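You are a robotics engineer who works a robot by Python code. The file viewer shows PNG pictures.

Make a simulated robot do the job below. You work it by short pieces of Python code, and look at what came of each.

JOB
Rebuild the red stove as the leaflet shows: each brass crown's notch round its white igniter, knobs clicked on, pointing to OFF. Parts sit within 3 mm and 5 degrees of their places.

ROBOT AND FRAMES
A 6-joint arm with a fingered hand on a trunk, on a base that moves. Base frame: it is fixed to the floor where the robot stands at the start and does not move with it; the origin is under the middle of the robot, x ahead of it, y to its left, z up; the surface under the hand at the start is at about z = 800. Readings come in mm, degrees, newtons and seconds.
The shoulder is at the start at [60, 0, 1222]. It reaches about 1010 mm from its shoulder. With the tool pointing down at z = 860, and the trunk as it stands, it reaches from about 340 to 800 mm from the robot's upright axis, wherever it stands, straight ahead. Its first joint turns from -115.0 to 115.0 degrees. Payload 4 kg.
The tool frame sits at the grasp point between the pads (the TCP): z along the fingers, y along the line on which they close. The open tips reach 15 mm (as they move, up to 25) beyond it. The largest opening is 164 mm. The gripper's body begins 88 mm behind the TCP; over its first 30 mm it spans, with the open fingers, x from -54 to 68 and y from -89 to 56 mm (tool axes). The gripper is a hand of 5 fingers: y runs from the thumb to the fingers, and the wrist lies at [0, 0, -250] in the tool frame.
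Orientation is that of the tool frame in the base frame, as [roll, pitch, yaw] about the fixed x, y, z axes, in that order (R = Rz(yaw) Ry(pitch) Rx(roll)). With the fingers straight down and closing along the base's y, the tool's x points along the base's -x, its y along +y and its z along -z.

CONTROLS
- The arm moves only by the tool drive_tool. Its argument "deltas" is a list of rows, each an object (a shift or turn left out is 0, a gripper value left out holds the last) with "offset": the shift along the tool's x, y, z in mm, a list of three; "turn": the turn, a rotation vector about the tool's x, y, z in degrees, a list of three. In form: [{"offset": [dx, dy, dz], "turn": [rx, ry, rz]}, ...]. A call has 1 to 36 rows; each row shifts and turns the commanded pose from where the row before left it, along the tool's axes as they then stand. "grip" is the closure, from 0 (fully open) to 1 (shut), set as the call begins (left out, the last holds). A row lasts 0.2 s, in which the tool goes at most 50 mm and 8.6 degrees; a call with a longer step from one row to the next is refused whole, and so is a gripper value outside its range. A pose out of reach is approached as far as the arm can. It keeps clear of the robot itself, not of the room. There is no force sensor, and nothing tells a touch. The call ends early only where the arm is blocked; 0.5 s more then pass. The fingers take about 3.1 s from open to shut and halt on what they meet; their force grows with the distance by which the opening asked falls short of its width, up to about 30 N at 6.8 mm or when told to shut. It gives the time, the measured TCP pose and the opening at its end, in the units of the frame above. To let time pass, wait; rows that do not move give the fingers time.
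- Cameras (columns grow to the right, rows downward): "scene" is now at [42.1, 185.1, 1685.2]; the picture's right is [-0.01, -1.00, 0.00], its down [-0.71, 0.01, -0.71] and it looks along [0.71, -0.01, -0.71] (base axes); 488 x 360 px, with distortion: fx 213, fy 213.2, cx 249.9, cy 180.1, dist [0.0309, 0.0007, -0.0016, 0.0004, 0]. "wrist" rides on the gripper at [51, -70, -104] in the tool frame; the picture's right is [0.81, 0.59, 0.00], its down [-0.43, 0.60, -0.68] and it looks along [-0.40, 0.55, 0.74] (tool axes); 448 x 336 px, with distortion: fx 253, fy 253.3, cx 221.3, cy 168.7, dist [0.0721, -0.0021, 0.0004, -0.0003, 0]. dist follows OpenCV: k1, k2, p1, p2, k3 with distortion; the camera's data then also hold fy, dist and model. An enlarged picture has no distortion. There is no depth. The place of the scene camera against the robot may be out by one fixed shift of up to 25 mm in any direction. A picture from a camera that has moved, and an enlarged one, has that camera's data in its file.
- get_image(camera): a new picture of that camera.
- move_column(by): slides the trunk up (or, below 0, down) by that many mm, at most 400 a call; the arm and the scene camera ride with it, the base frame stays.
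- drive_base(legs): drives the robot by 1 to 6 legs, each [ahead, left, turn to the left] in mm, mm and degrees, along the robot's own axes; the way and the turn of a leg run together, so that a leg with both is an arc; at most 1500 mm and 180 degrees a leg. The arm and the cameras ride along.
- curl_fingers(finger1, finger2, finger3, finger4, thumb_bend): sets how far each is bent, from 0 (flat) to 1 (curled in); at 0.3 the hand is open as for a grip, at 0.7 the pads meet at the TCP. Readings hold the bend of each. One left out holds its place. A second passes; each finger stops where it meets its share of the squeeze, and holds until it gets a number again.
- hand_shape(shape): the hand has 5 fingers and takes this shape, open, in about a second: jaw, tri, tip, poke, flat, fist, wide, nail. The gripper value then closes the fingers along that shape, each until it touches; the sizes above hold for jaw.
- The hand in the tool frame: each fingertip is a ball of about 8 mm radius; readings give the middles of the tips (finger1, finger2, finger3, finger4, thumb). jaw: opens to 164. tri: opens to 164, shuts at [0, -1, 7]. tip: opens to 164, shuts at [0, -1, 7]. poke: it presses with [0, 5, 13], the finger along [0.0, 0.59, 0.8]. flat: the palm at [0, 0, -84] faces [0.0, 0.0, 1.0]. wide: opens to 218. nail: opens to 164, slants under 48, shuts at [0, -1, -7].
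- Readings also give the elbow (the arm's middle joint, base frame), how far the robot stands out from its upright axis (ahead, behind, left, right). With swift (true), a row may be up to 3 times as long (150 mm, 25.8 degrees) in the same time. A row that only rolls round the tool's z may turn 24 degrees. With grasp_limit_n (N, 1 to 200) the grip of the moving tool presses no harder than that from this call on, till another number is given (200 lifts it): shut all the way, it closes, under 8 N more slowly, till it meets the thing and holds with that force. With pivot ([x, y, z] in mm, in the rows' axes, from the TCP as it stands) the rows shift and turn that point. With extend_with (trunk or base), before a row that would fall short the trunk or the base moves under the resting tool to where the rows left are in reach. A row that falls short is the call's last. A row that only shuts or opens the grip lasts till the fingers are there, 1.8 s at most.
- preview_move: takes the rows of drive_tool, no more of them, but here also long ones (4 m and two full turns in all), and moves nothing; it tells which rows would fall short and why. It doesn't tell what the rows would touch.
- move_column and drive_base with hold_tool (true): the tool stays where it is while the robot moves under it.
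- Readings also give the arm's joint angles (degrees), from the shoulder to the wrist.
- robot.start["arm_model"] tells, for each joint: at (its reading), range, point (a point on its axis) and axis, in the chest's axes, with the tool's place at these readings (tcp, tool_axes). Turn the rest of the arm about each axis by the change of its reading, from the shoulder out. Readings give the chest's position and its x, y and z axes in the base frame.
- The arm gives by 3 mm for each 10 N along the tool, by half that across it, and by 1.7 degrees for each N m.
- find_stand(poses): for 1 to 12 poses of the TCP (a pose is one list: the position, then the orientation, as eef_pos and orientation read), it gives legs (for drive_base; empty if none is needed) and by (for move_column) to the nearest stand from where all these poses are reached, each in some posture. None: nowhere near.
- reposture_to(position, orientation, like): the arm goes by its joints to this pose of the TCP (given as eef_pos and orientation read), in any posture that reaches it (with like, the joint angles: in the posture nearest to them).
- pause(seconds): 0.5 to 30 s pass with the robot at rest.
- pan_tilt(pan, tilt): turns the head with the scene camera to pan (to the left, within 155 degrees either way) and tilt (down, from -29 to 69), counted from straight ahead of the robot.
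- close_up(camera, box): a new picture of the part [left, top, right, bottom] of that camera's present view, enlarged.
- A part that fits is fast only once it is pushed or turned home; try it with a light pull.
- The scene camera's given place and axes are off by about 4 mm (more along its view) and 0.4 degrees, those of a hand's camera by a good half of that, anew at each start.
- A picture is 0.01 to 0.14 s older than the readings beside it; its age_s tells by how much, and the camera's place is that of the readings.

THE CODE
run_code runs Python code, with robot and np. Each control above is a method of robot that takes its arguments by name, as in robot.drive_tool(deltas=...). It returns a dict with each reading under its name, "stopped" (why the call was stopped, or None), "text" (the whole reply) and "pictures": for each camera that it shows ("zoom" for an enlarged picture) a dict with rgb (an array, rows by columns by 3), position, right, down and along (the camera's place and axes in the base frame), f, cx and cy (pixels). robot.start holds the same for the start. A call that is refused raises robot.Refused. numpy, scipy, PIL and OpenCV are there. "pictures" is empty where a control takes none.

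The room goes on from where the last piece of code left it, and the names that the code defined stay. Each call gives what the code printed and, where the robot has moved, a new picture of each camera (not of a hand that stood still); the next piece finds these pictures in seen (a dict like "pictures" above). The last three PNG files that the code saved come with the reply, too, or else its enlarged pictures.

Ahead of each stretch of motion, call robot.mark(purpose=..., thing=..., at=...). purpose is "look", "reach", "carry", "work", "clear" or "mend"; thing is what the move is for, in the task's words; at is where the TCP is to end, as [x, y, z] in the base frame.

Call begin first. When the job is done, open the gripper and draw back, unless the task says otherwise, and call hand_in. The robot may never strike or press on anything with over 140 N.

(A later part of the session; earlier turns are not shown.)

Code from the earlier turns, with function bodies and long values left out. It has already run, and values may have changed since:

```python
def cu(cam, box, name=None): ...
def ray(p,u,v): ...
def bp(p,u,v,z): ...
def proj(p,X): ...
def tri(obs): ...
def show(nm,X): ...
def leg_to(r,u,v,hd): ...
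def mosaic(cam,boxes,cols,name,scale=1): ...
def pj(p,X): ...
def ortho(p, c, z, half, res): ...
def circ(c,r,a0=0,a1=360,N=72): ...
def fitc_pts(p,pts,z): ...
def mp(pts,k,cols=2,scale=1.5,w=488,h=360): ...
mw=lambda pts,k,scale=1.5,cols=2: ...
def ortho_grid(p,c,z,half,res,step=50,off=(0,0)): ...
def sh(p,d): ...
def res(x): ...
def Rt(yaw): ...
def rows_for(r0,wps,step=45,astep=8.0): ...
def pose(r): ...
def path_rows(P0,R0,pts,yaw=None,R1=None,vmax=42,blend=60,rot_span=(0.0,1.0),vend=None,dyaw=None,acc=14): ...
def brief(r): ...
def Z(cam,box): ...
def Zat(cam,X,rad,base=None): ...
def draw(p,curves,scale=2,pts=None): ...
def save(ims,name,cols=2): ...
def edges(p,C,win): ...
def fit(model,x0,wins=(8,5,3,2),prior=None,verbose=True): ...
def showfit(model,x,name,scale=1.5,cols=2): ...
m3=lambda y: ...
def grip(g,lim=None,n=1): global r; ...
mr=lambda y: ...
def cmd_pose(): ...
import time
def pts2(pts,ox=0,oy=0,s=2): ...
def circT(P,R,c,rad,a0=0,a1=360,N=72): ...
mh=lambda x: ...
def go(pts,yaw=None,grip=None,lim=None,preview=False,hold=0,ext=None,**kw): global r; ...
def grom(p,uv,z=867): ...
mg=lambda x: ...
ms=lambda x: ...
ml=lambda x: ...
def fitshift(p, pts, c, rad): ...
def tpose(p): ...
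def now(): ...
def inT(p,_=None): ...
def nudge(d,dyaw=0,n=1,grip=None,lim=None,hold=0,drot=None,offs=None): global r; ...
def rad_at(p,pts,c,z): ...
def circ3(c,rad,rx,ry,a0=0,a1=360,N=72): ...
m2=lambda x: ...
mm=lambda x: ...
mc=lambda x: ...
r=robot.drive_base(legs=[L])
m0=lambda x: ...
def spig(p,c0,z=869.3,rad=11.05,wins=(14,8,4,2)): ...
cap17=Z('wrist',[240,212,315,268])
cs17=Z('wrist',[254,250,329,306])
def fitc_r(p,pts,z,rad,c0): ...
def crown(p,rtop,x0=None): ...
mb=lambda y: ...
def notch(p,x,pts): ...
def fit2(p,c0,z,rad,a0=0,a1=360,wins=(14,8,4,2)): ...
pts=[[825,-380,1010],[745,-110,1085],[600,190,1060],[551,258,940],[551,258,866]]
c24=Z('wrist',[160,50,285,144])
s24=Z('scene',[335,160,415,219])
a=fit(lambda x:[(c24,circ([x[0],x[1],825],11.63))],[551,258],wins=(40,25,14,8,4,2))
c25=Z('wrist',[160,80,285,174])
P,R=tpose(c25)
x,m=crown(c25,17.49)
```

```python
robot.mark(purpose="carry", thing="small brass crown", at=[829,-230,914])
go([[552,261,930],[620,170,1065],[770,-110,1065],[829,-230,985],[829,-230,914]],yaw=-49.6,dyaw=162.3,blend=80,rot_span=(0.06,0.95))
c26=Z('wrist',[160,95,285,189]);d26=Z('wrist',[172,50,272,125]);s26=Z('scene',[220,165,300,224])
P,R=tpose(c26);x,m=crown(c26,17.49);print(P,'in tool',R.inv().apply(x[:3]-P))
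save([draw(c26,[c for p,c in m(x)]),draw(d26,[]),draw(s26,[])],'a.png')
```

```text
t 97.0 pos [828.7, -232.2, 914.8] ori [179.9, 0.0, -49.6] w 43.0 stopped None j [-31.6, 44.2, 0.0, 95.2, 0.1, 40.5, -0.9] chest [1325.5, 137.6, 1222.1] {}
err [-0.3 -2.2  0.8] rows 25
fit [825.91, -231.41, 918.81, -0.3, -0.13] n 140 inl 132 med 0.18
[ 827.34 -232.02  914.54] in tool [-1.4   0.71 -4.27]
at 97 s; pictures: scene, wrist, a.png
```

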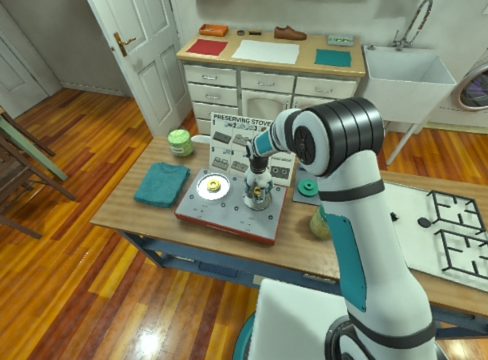

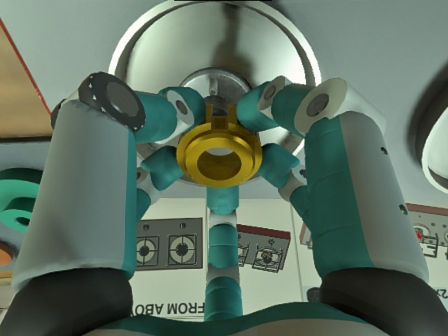

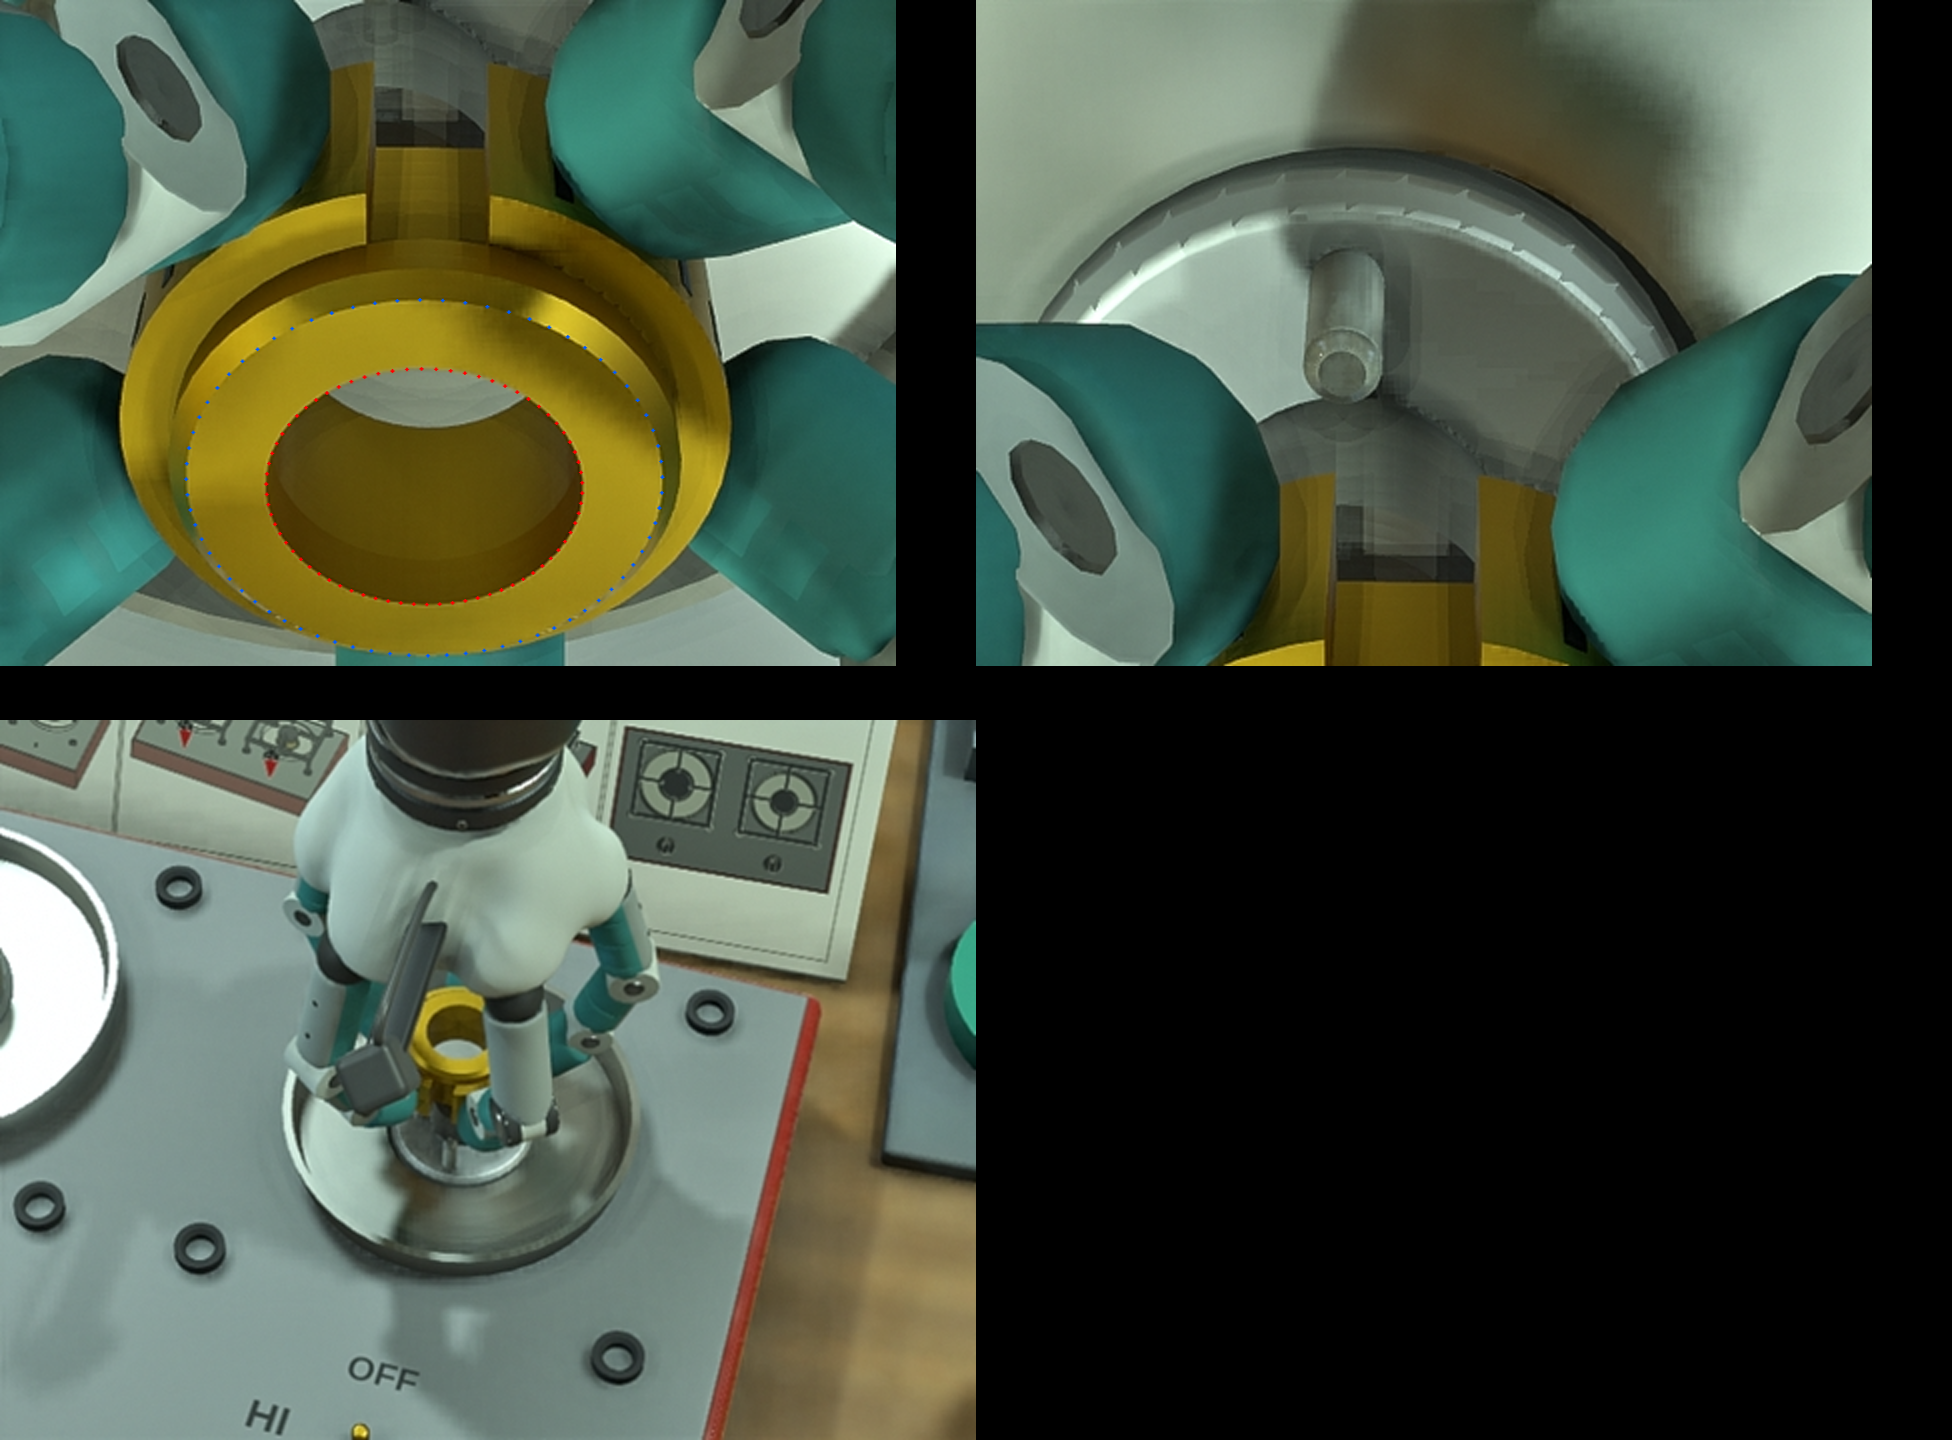

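```python
print(x[:3],notch(c26,x,(((373,61),23),((488,63),23),((366,193),5),((491,195),5))))
zb=870.8
print('base arc',fitc_r(d26,pts2([(1105,318),(1200,252),(1345,221),(1500,254),(1620,355)],976),zb,23.5,[828,-230]))
print('free',fitc_pts(d26,pts2([(1105,318),(1200,252),(1345,221),(1500,254),(1620,355)],976),zb))
ig=bp(d26,*pts2([(1346,280)],976)[0],zb);it=bp(d26,*pts2([(1342,373)],976)[0],zb+13.5);print('ign base',ig,'tip',it,'->centre',ig[:2]-19.35*np.array([np.cos(.0716),np.sin(.0716)]))
print(cmd_pose()[0])
```

```text
[ 825.91 -231.41  918.81] ([(22.98, 13.94), (23.0, -7.56), (22.93, 13.91), (22.93, -7.22)], np.float64(3.2675))
base arc (array([ 829.48, -227.5 ]), array([-0.03, -0.02, -0.  ,  0.11, -0.09]))
free (array([ 829.77, -227.5 ,  870.8 ]), np.float64(23.25), 0.05)
ign base [ 848.9 -226.   870.8] tip [ 848.87 -226.07  884.3 ] ->centre [ 829.6  -227.38]
[ 829.4  -229.86  913.97]
at 97 s; pictures: scene, wrist
```

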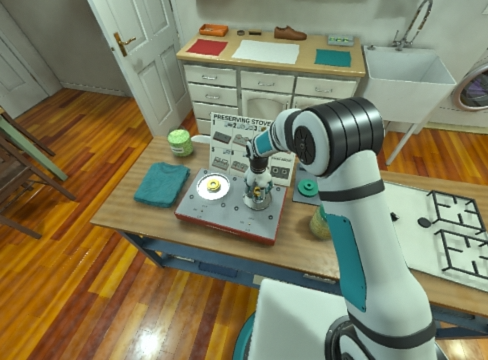

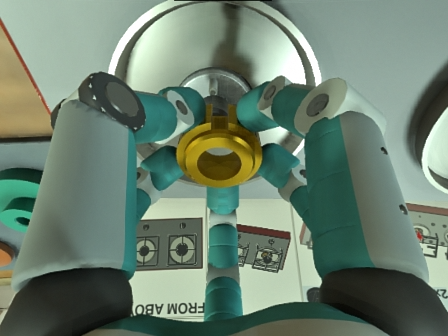

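```python
nudge(None,dyaw=0.6,offs=[[2,2,-2],[1.2,1.3,-3.5],[0,0,-3.5]])
c27=Z('wrist',[160,95,285,189]);d27=Z('wrist',[172,58,272,133])
P,R=tpose(c27);x,m=crown(c27,17.49);print(P,'in tool',R.inv().apply(x[:3]-P))
save([draw(c27,[c for p,c in m(x)]),draw(d27,[circ([x[0],x[1],zb],23.5),circ([x[0]+19.3,x[1]+1.38,zb+13.5],2.3,N=20)])],'a.png')
```

```text
t 97.9 pos [831.2, -227.1, 904.3] ori [-180.0, 0.0, -49.1] w 43.0 stopped None j [-31.4, 44.6, 0.0, 96.2, 0.1, 39.1, -1.6] chest [1325.4, 137.6, 1222.1] {}
settled [ 831.17 -226.63  905.51] [179.97   0.09 -48.95] moved [ 3.83  5.4  -9.03] asked [ 3.2  3.3 -9. ]
fit [829.66, -226.05, 909.72, -0.26, -0.23] n 142 inl 132 med 0.22
[ 831.17 -226.63  905.51] in tool [-1.43  0.76 -4.21]
at 98 s; pictures: scene, wrist, a.png
```

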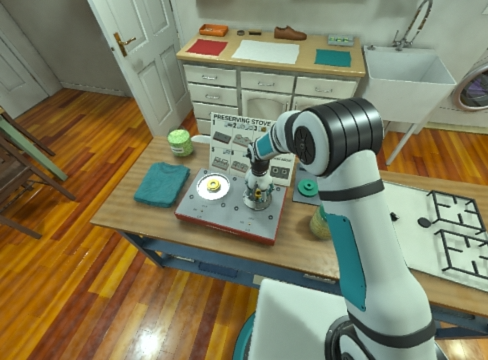

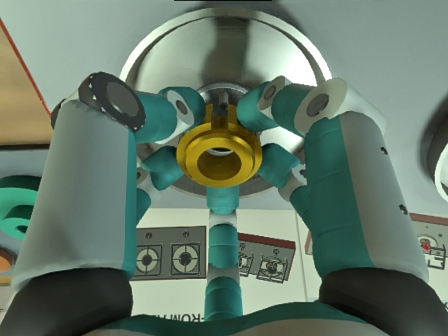

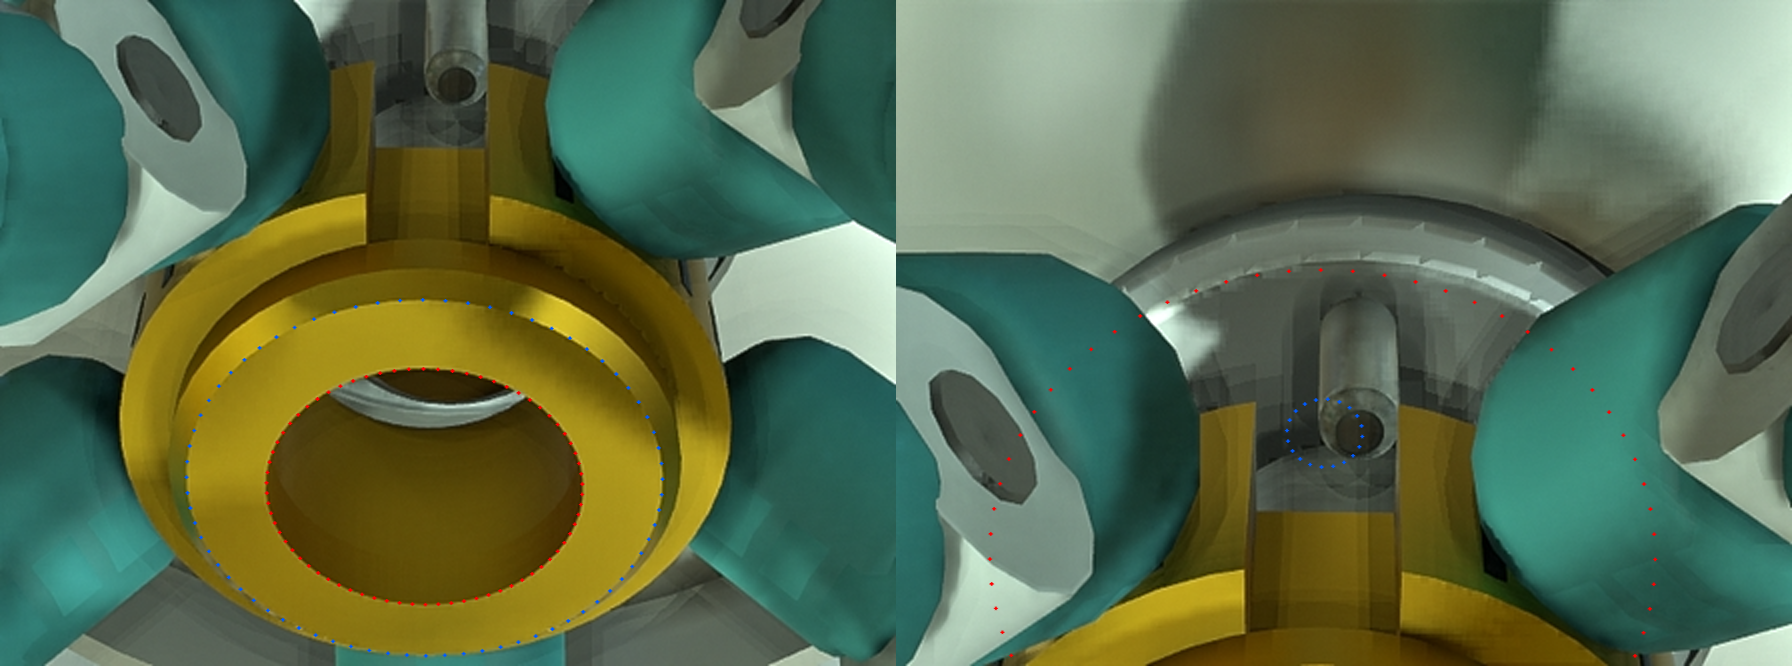

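```python
it=bp(d27,*pts2([(1359,432)],896)[0],zb+13.5);ig=bp(d27,*pts2([(1359,328)],896)[0],zb);u4=np.array([np.cos(.0716),np.sin(.0716)])
print(it[:2]-19.3*u4-x[:2],ig[:2]-19.3*u4-x[:2])
nudge(None,offs=[[0.1,-0.7,-0.5],[0.1,-0.7,-0.5],[0,-0.5,-1]])
c28=Z('wrist',[160,95,285,189]);d28=Z('wrist',[172,58,272,133])
P,R=tpose(c28);x,m=crown(c28,17.49)
save([draw(d28,[circ([x[0],x[1],zb],23.5),circ([x[0]+19.3,x[1]+1.38,zb+13.5],2.3,N=20)])],'a.png')
```

```text
[ 0.31 -2.1 ] [ 0.38 -2.16]
t 98.8 pos [831.8, -229.4, 903.5] ori [-180.0, 0.0, -49.1] w 43.0 stopped None j [-31.6, 45.0, 0.0, 95.8, 0.0, 39.1, -1.3] chest [1325.5, 137.7, 1222.1] {}
settled [ 830.24 -230.01  903.32] [179.93   0.05 -49.03] moved [-0.92 -3.38 -2.18] asked [ 0.2 -1.9 -2. ]
fit [828.77, -229.43, 907.56, -0.34, -0.26] n 141 inl 133 med 0.21
at 99 s; pictures: scene, wrist, a.png
```

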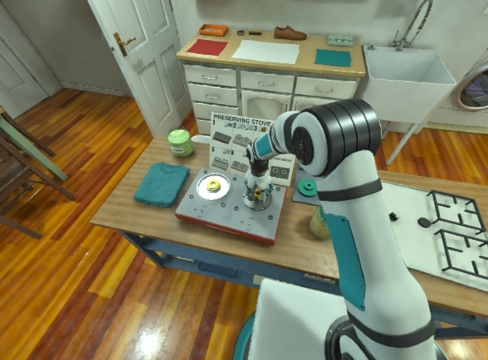

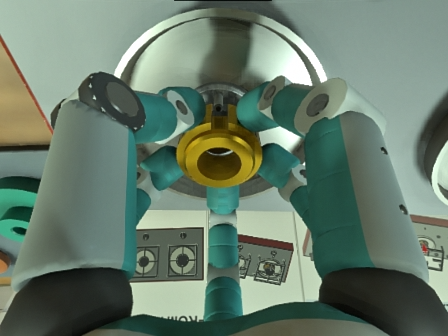

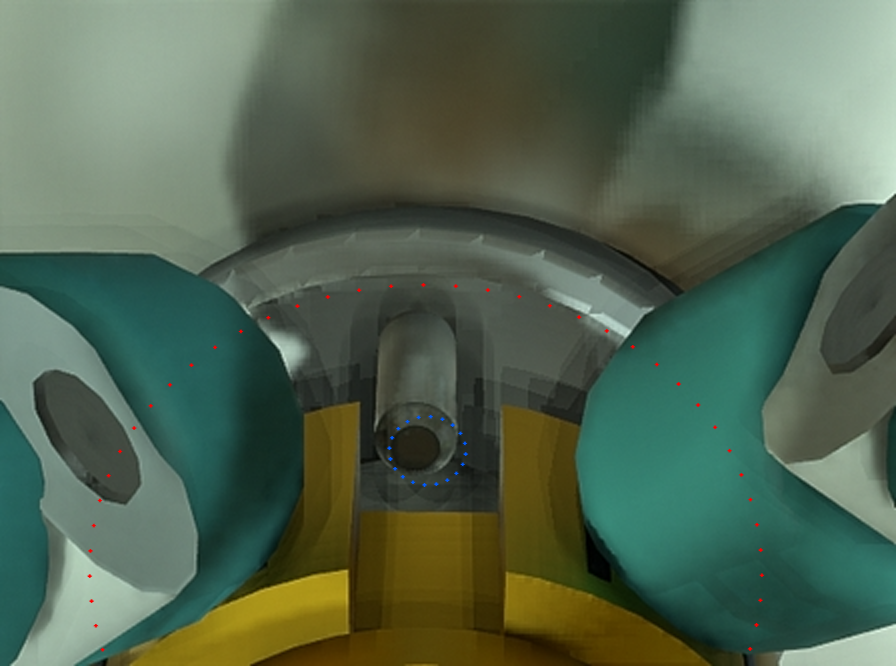

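```python
robot.mark(purpose="carry", thing="small brass crown", at=[831,-229,889.5])
nudge(None,offs=[[0.2,0.3,-2],[0,0,-3],[0,0,-3.5],[0,0,-3.5],[0,0,-2.2]])
c29=Z('wrist',[160,95,285,189]);d29=Z('wrist',[172,68,272,143])
P,R=tpose(c29);x,m=crown(c29,17.49);print('in tool',R.inv().apply(x[:3]-P))
save([draw(c29,[]),draw(d29,[circ([x[0],x[1],x[2]-23],23.5),circ([x[0]+19.3,x[1]+1.38,x[2]-23+13.5],2.3,N=20)])],'a.png')
```

```text
t 100.1 pos [833.5, -229.0, 890.6] ori [179.9, 0.0, -49.1] w 43.2 stopped None j [-31.6, 46.5, 0.0, 95.7, 0.0, 37.7, -1.3] chest [1325.7, 137.7, 1222.1] {}
settled [ 830.86 -228.27  889.49] [179.93   0.12 -49.06] moved [  0.61   1.74 -13.83] asked [  0.2   0.3 -14.2]
fit [829.44, -227.76, 893.83, 0.02, 0.14] n 138 inl 130 med 0.17
in tool [-1.32  0.74 -4.33]
at 100 s; pictures: scene, wrist, a.png
```

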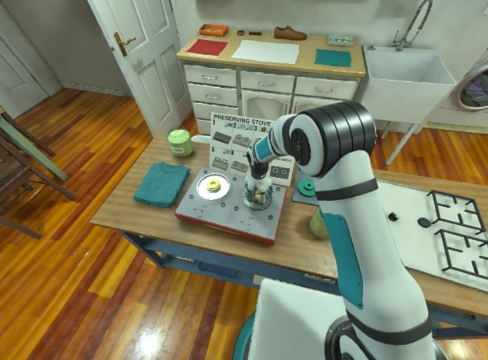

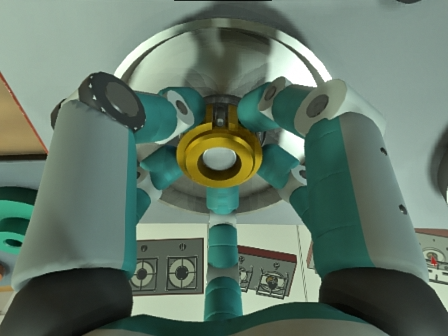

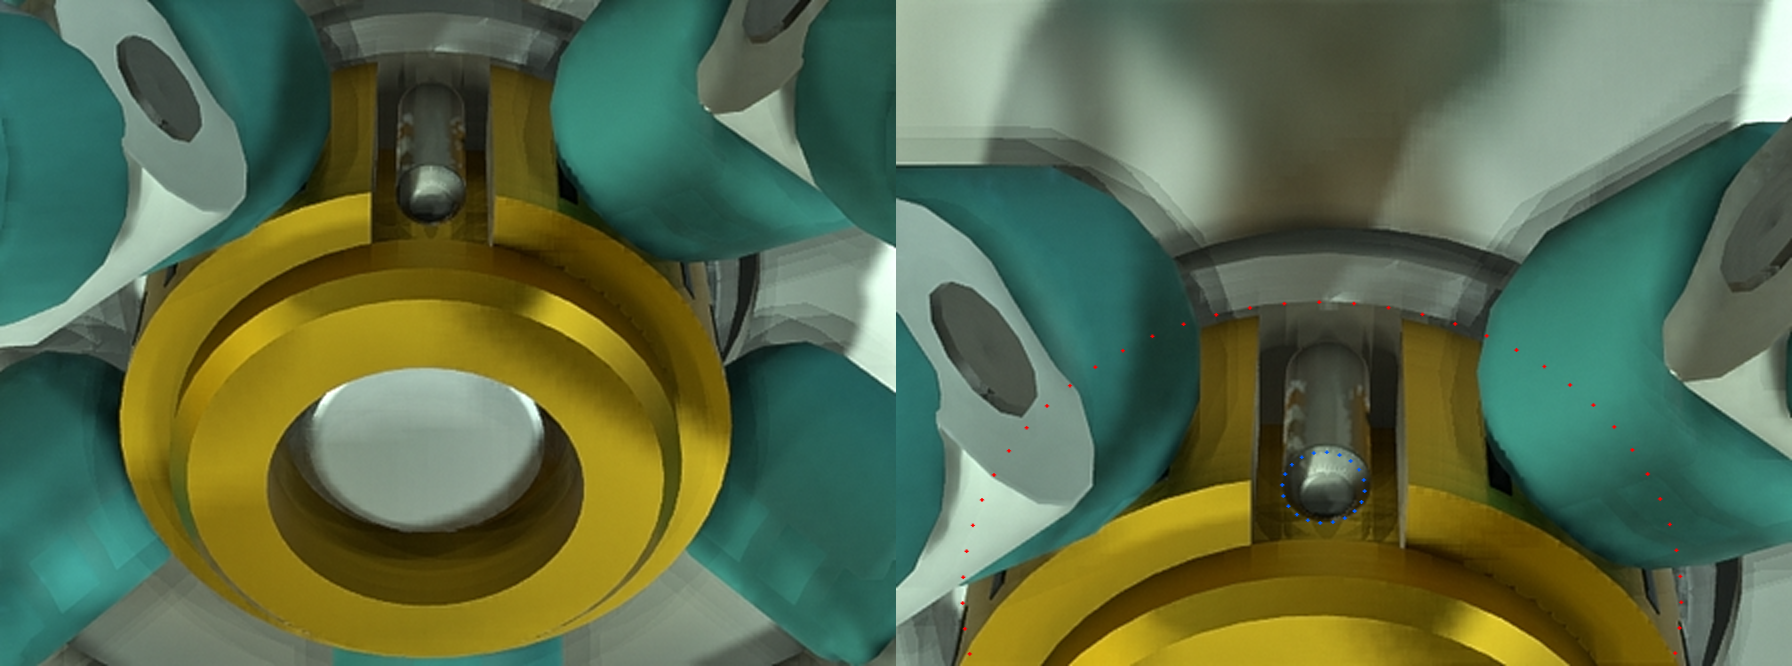

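```python
robot.mark(purpose="clear", thing="small brass crown", at=[831,-229,925])
nudge(None,offs=[[0,0,0.5],[0,0,0],[0,0,0],[0,0,6],[0,0,14],[0,0,16]],grip=0.53)
c30=Z('wrist',[160,60,285,154]);x30,m=crown(c30,17.49,x0=[829.5,-228,894])
im1=draw(c30,[c for p,c in m(x30)]+[circ([x30[0],x30[1],x30[2]-23],23.5)])
robot.mark(purpose="reach", thing="large black cap", at=[640,261,826])
go([[800,-190,1020],[720,-20,1075],[640,215,1030],[640,261,920],[640,261,826]],yaw=-49,blend=80)
c31=Z('wrist',[150,70,295,179]);s31=Z('scene',[335,170,415,229])
save([im1,draw(c31,[]),draw(s31,[])],'a.png')
```

```text
t 103.1 pos [834.1, -228.8, 925.1] ori [179.9, 0.0, -49.1] w 76.8 stopped None j [-31.6, 42.3, 0.0, 96.7, 0.1, 40.9, -1.4] chest [1325.5, 137.7, 1222.0] {}
settled [ 831.51 -227.53  924.44] [179.94   0.08 -49.05] moved [ 0.66  0.74 34.95] asked [ 0.   0.  36.5]
fit [829.2, -227.15, 892.96, 0.2, 0.18] n 144 inl 135 med 0.18
t 108.0 pos [638.7, 260.9, 827.5] ori [179.9, 0.0, -49.1] w 76.9 stopped None j [19.6, 63.3, 0.0, 73.3, 0.1, 43.4, -52.6] chest [1323.1, 139.5, 1221.2] {}
err [-1.3 -0.1  1.5] rows 20
at 108 s; pictures: scene, wrist, a.png
```

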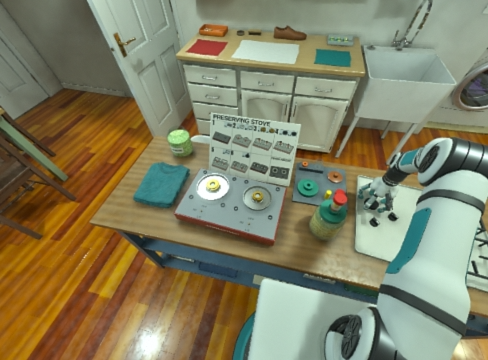

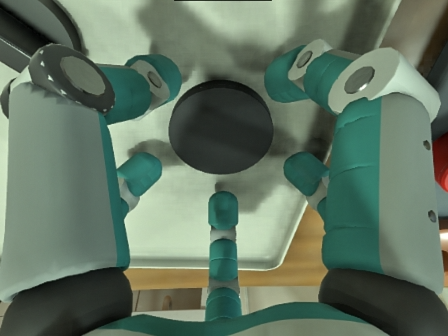

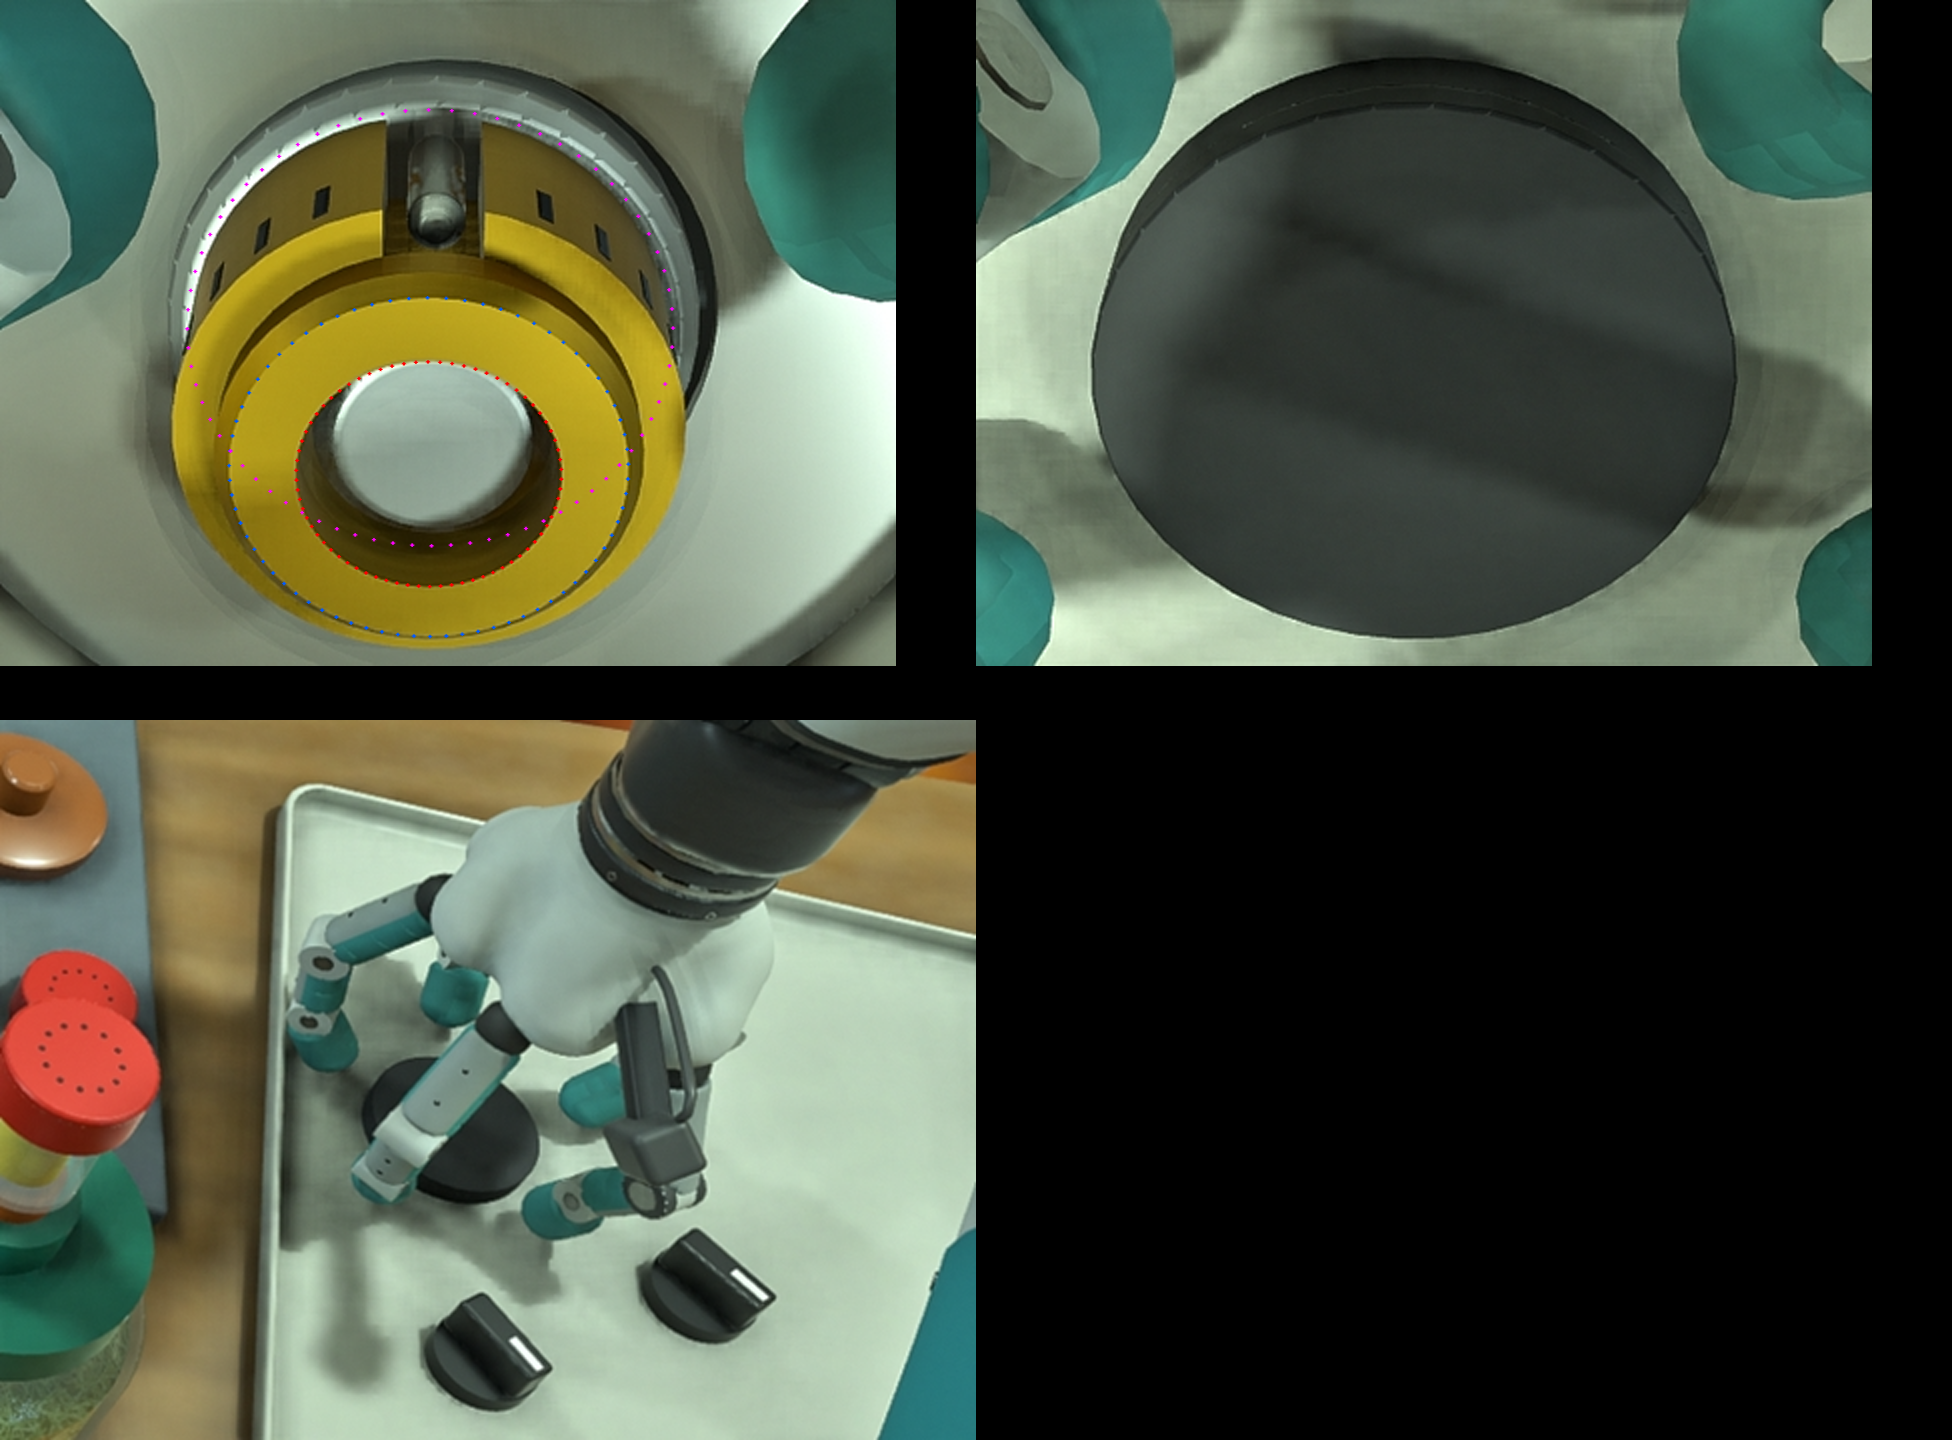

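```python
P,R=tpose(c31);print(P,cmd_pose()[0])
for z in (810,811,812): print(fitc_pts(c31,pts2([(1093,370),(1415,638),(1735,370),(1415,104),(1200,570),(1630,568)],976),z))
print(fitc_pts(c31,pts2([(1130,225),(1250,96),(1415,57),(1580,97),(1700,220)],976),802))
st31=[Z('scene',[175,160,255,219]),Z('scene',[215,170,295,229])]
save([draw(p,[]) for p in st31],'a.png')
```

```text
[637.87 260.71 828.02] [639.76 260.93 826.24]
(array([638.26, 260.53, 810.  ]), np.float64(30.18), 0.04)
(array([638.97, 260.59, 811.  ]), np.float64(29.93), 0.04)
(array([639.68, 260.65, 812.  ]), np.float64(29.69), 0.04)
(array([639.34, 260.45, 802.  ]), np.float64(29.76), 0.07)
at 108 s; pictures: scene, wrist, a.png
```

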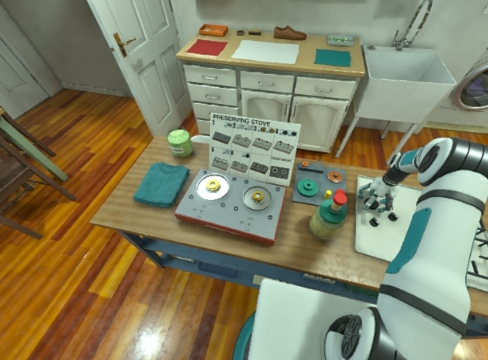

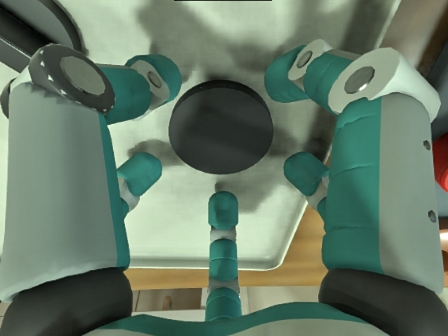

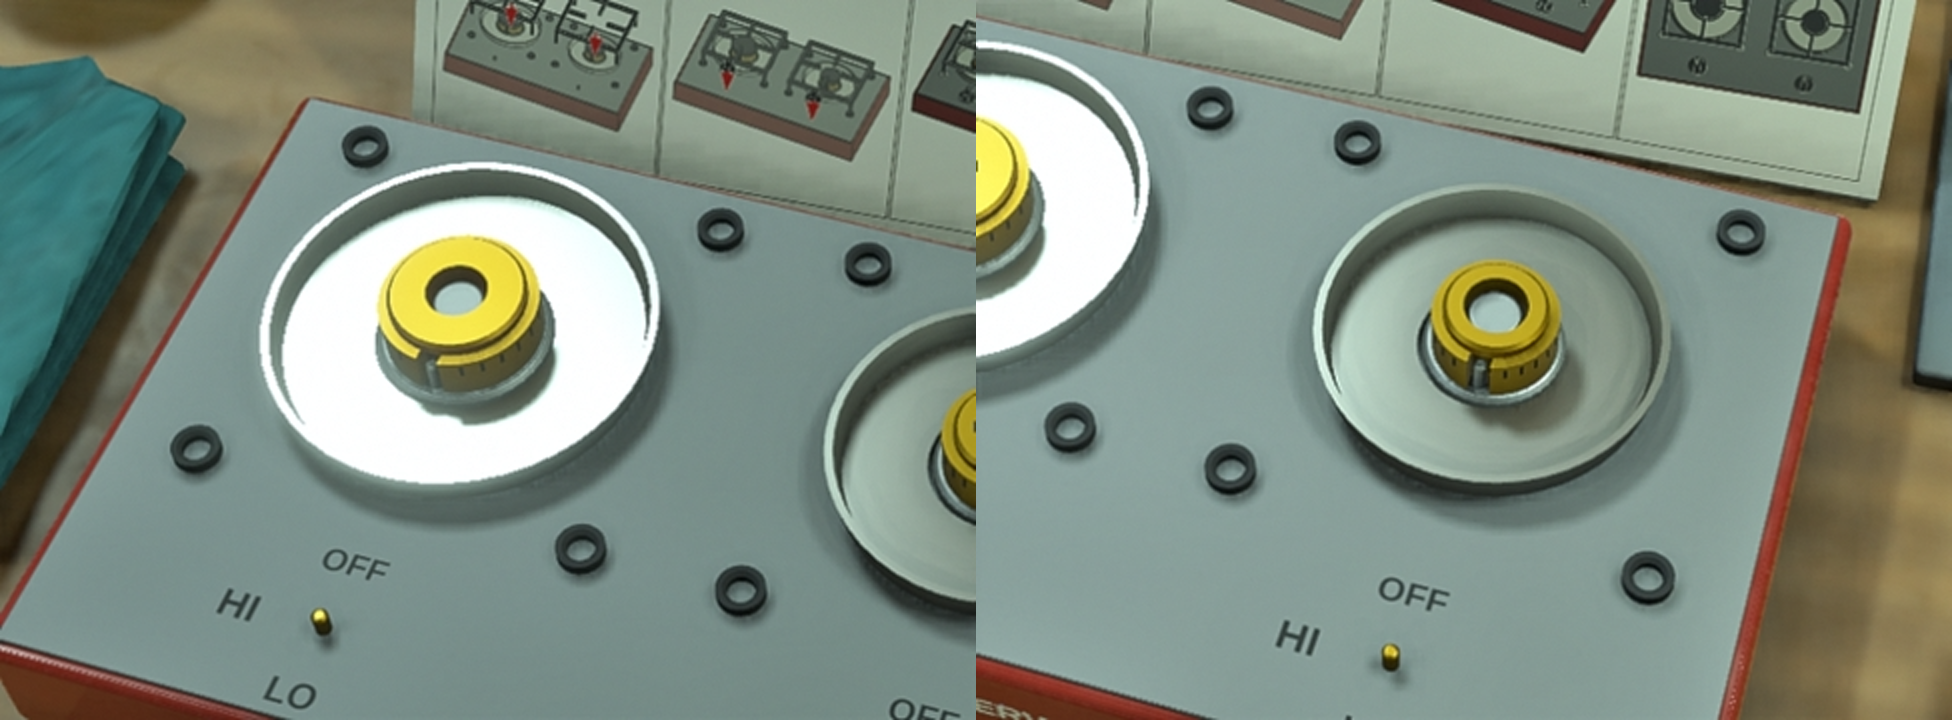

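```python
robot.mark(purpose="reach", thing="large black cap", at=[639.5,260.6,817.5])
nudge(None,offs=[[0.5,-0.2,-4],[0.3,0,-4],[0,0,-1.8]])
grip(1.0,lim=8)
c32=Z('wrist',[150,80,295,189]);s32=Z('scene',[335,170,415,229])
save([draw(c32,[]),draw(s32,[])],'a.png')
```

```text
t 108.9 pos [639.4, 260.8, 819.6] ori [179.9, 0.1, -49.1] w 76.9 stopped None j [19.7, 64.3, 0.0, 72.7, 0.2, 42.7, -52.8] chest [1325.1, 139.8, 1221.4] {}
settled [638.6  260.03 819.51] [179.65   0.1  -49.03] moved [ 0.73 -0.68 -8.51] asked [ 0.8 -0.2 -9.8]
t 110.2 pos [639.2, 260.5, 820.1] ori [179.9, -0.1, -49.0] w 60.8 stopped None j [19.7, 64.3, 0.0, 72.5, 0.4, 43.0, -52.9] chest [1325.1, 139.7, 1221.3] {}
[[35.4, -10.8, 6.5], [23.8, 33.1, 7.5], [-19.6, 27.6, 6.8], [-35.6, -11.0, 7.5], [0.1, -40.8, 6.8]]
at 110 s; pictures: scene, wrist, a.png
```

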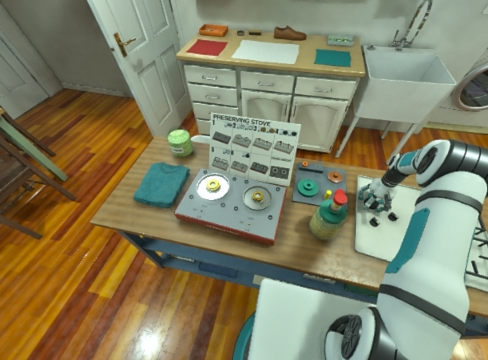

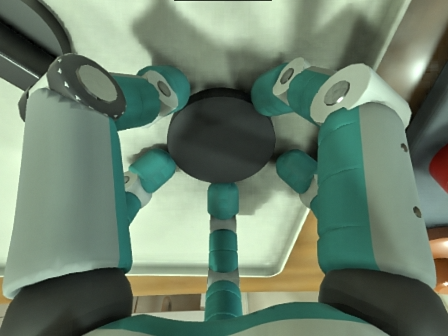

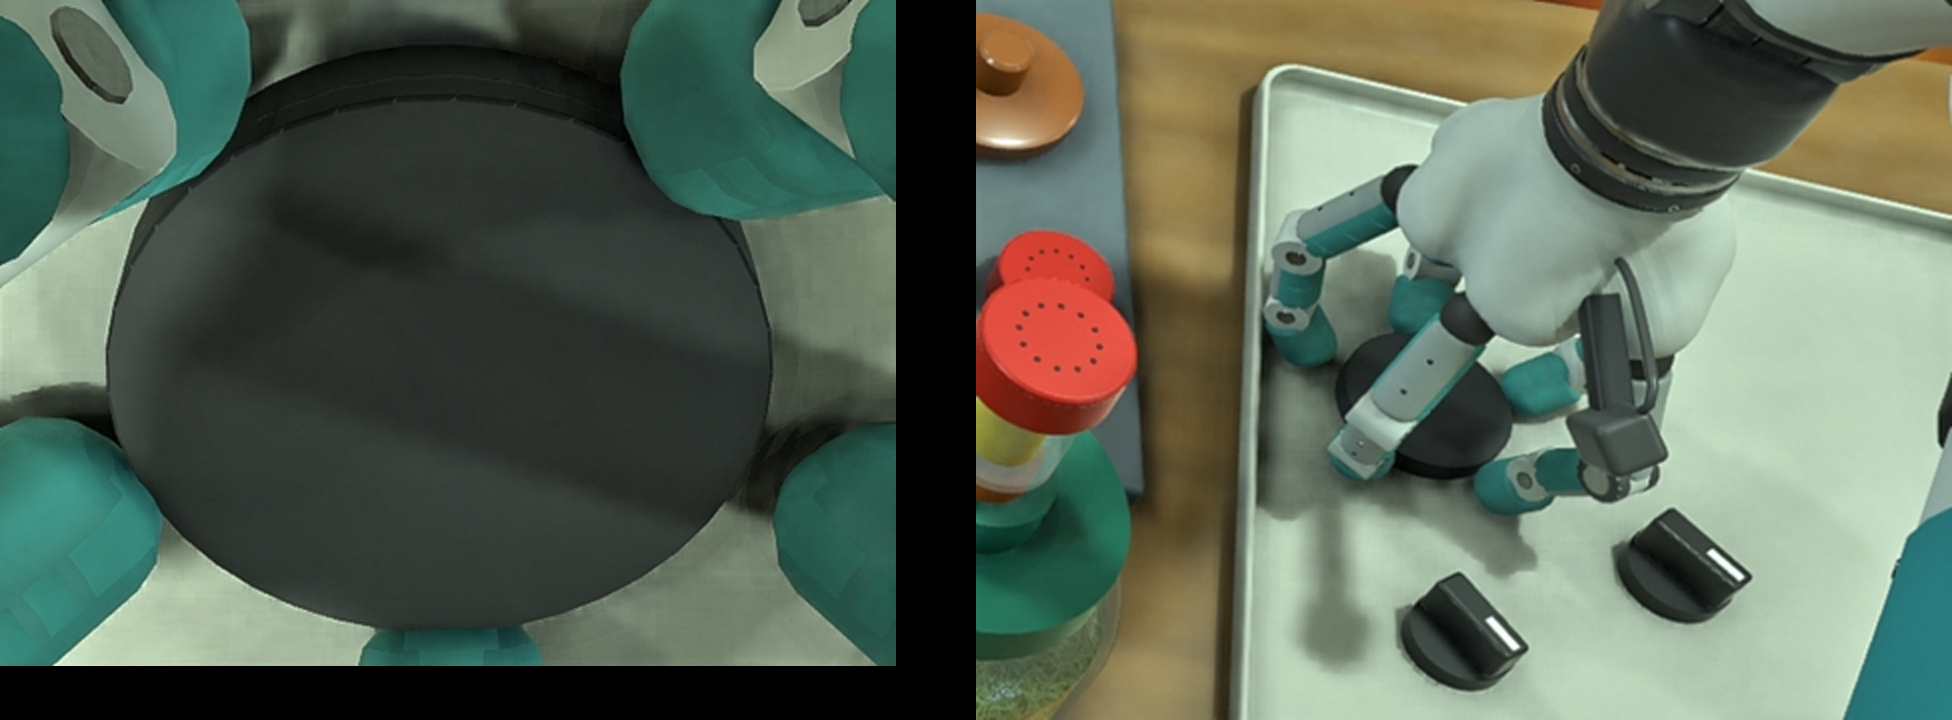

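```python
robot.mark(purpose="carry", thing="large black cap", at=[639.5,260.6,850])
nudge(None,offs=[[0,0,1.5],[0,0,1],[0,0,0],[0,0,0],[0,0,2],[0,0,6],[0,0,10],[0,0,12]],grip=1.0,lim=12)
print(r['fingertips'])
c33=Z('wrist',[150,80,295,189]);s33=Z('scene',[335,165,415,224])
save([draw(c33,[]),draw(s33,[])],'a.png')
```

```text
t 112.4 pos [639.1, 259.8, 849.7] ori [-180.0, 0.0, -49.1] w 55.2 stopped None j [19.6, 60.6, 0.0, 74.7, 0.0, 44.6, -52.6] chest [1324.0, 139.0, 1221.8] {}
settled [637.04 260.15 848.93] [179.93   0.05 -49.06] moved [ 0.05 -0.19 28.29] asked [ 0.   0.  32.5]
[[31.6, -11.2, 5.7], [16.6, 22.6, 4.6], [-16.1, 22.2, 4.7], [-29.3, -10.8, 4.8], [-0.4, -32.8, 4.8]]
at 112 s; pictures: scene, wrist, a.png
```

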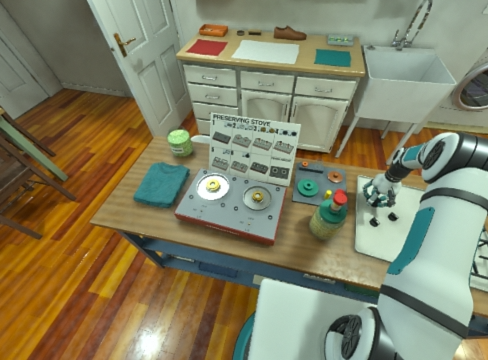

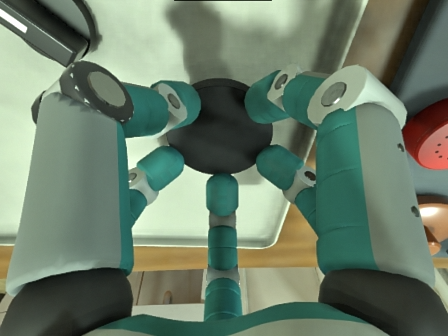

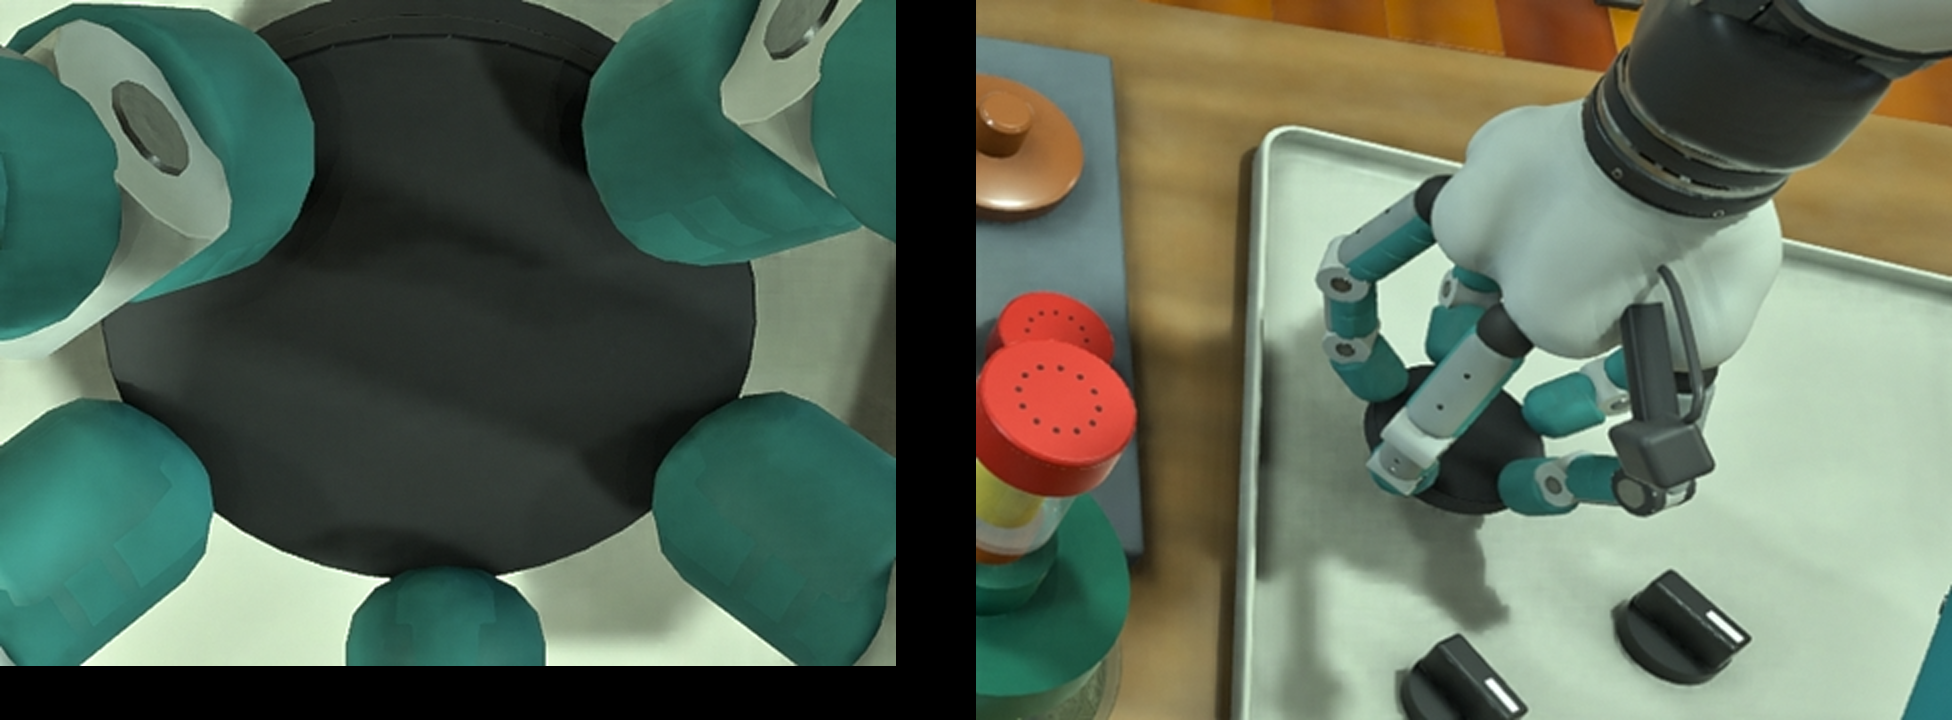

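```python
def capfit(p,rad,x0):
    q=inT(p);m=lambda x:[(q,circ(x[:3],rad))]
    x=fit(m,x0,wins=(20,10,5,3,2));return x,q
x32,q32=capfit(c32,29.85,[0,0,8.5])
x33,q33=capfit(c33,29.85,[1,-2,12])
time.sleep(3.0)
c34=Z('wrist',[150,80,295,189])
x34,q34=capfit(c34,29.85,x33)
print(np.abs(c34['rgb'].astype(int)-c33['rgb']).mean())
s34=Z('scene',[355,175,405,212])
save([draw(q33,[circ(x33,29.85)]),draw(q34,[circ(x34,29.85)]),draw(s34,[])],'a.png')
```

```text
fit [0.3, -0.07, 9.4] n 66 inl 54 med 0.33
fit [1.56, -3.31, 13.9] n 47 inl 41 med 0.45
fit [1.54, -3.3, 13.92] n 47 inl 40 med 0.44
0.8343320999571
at 112 s; pictures: a.png
```

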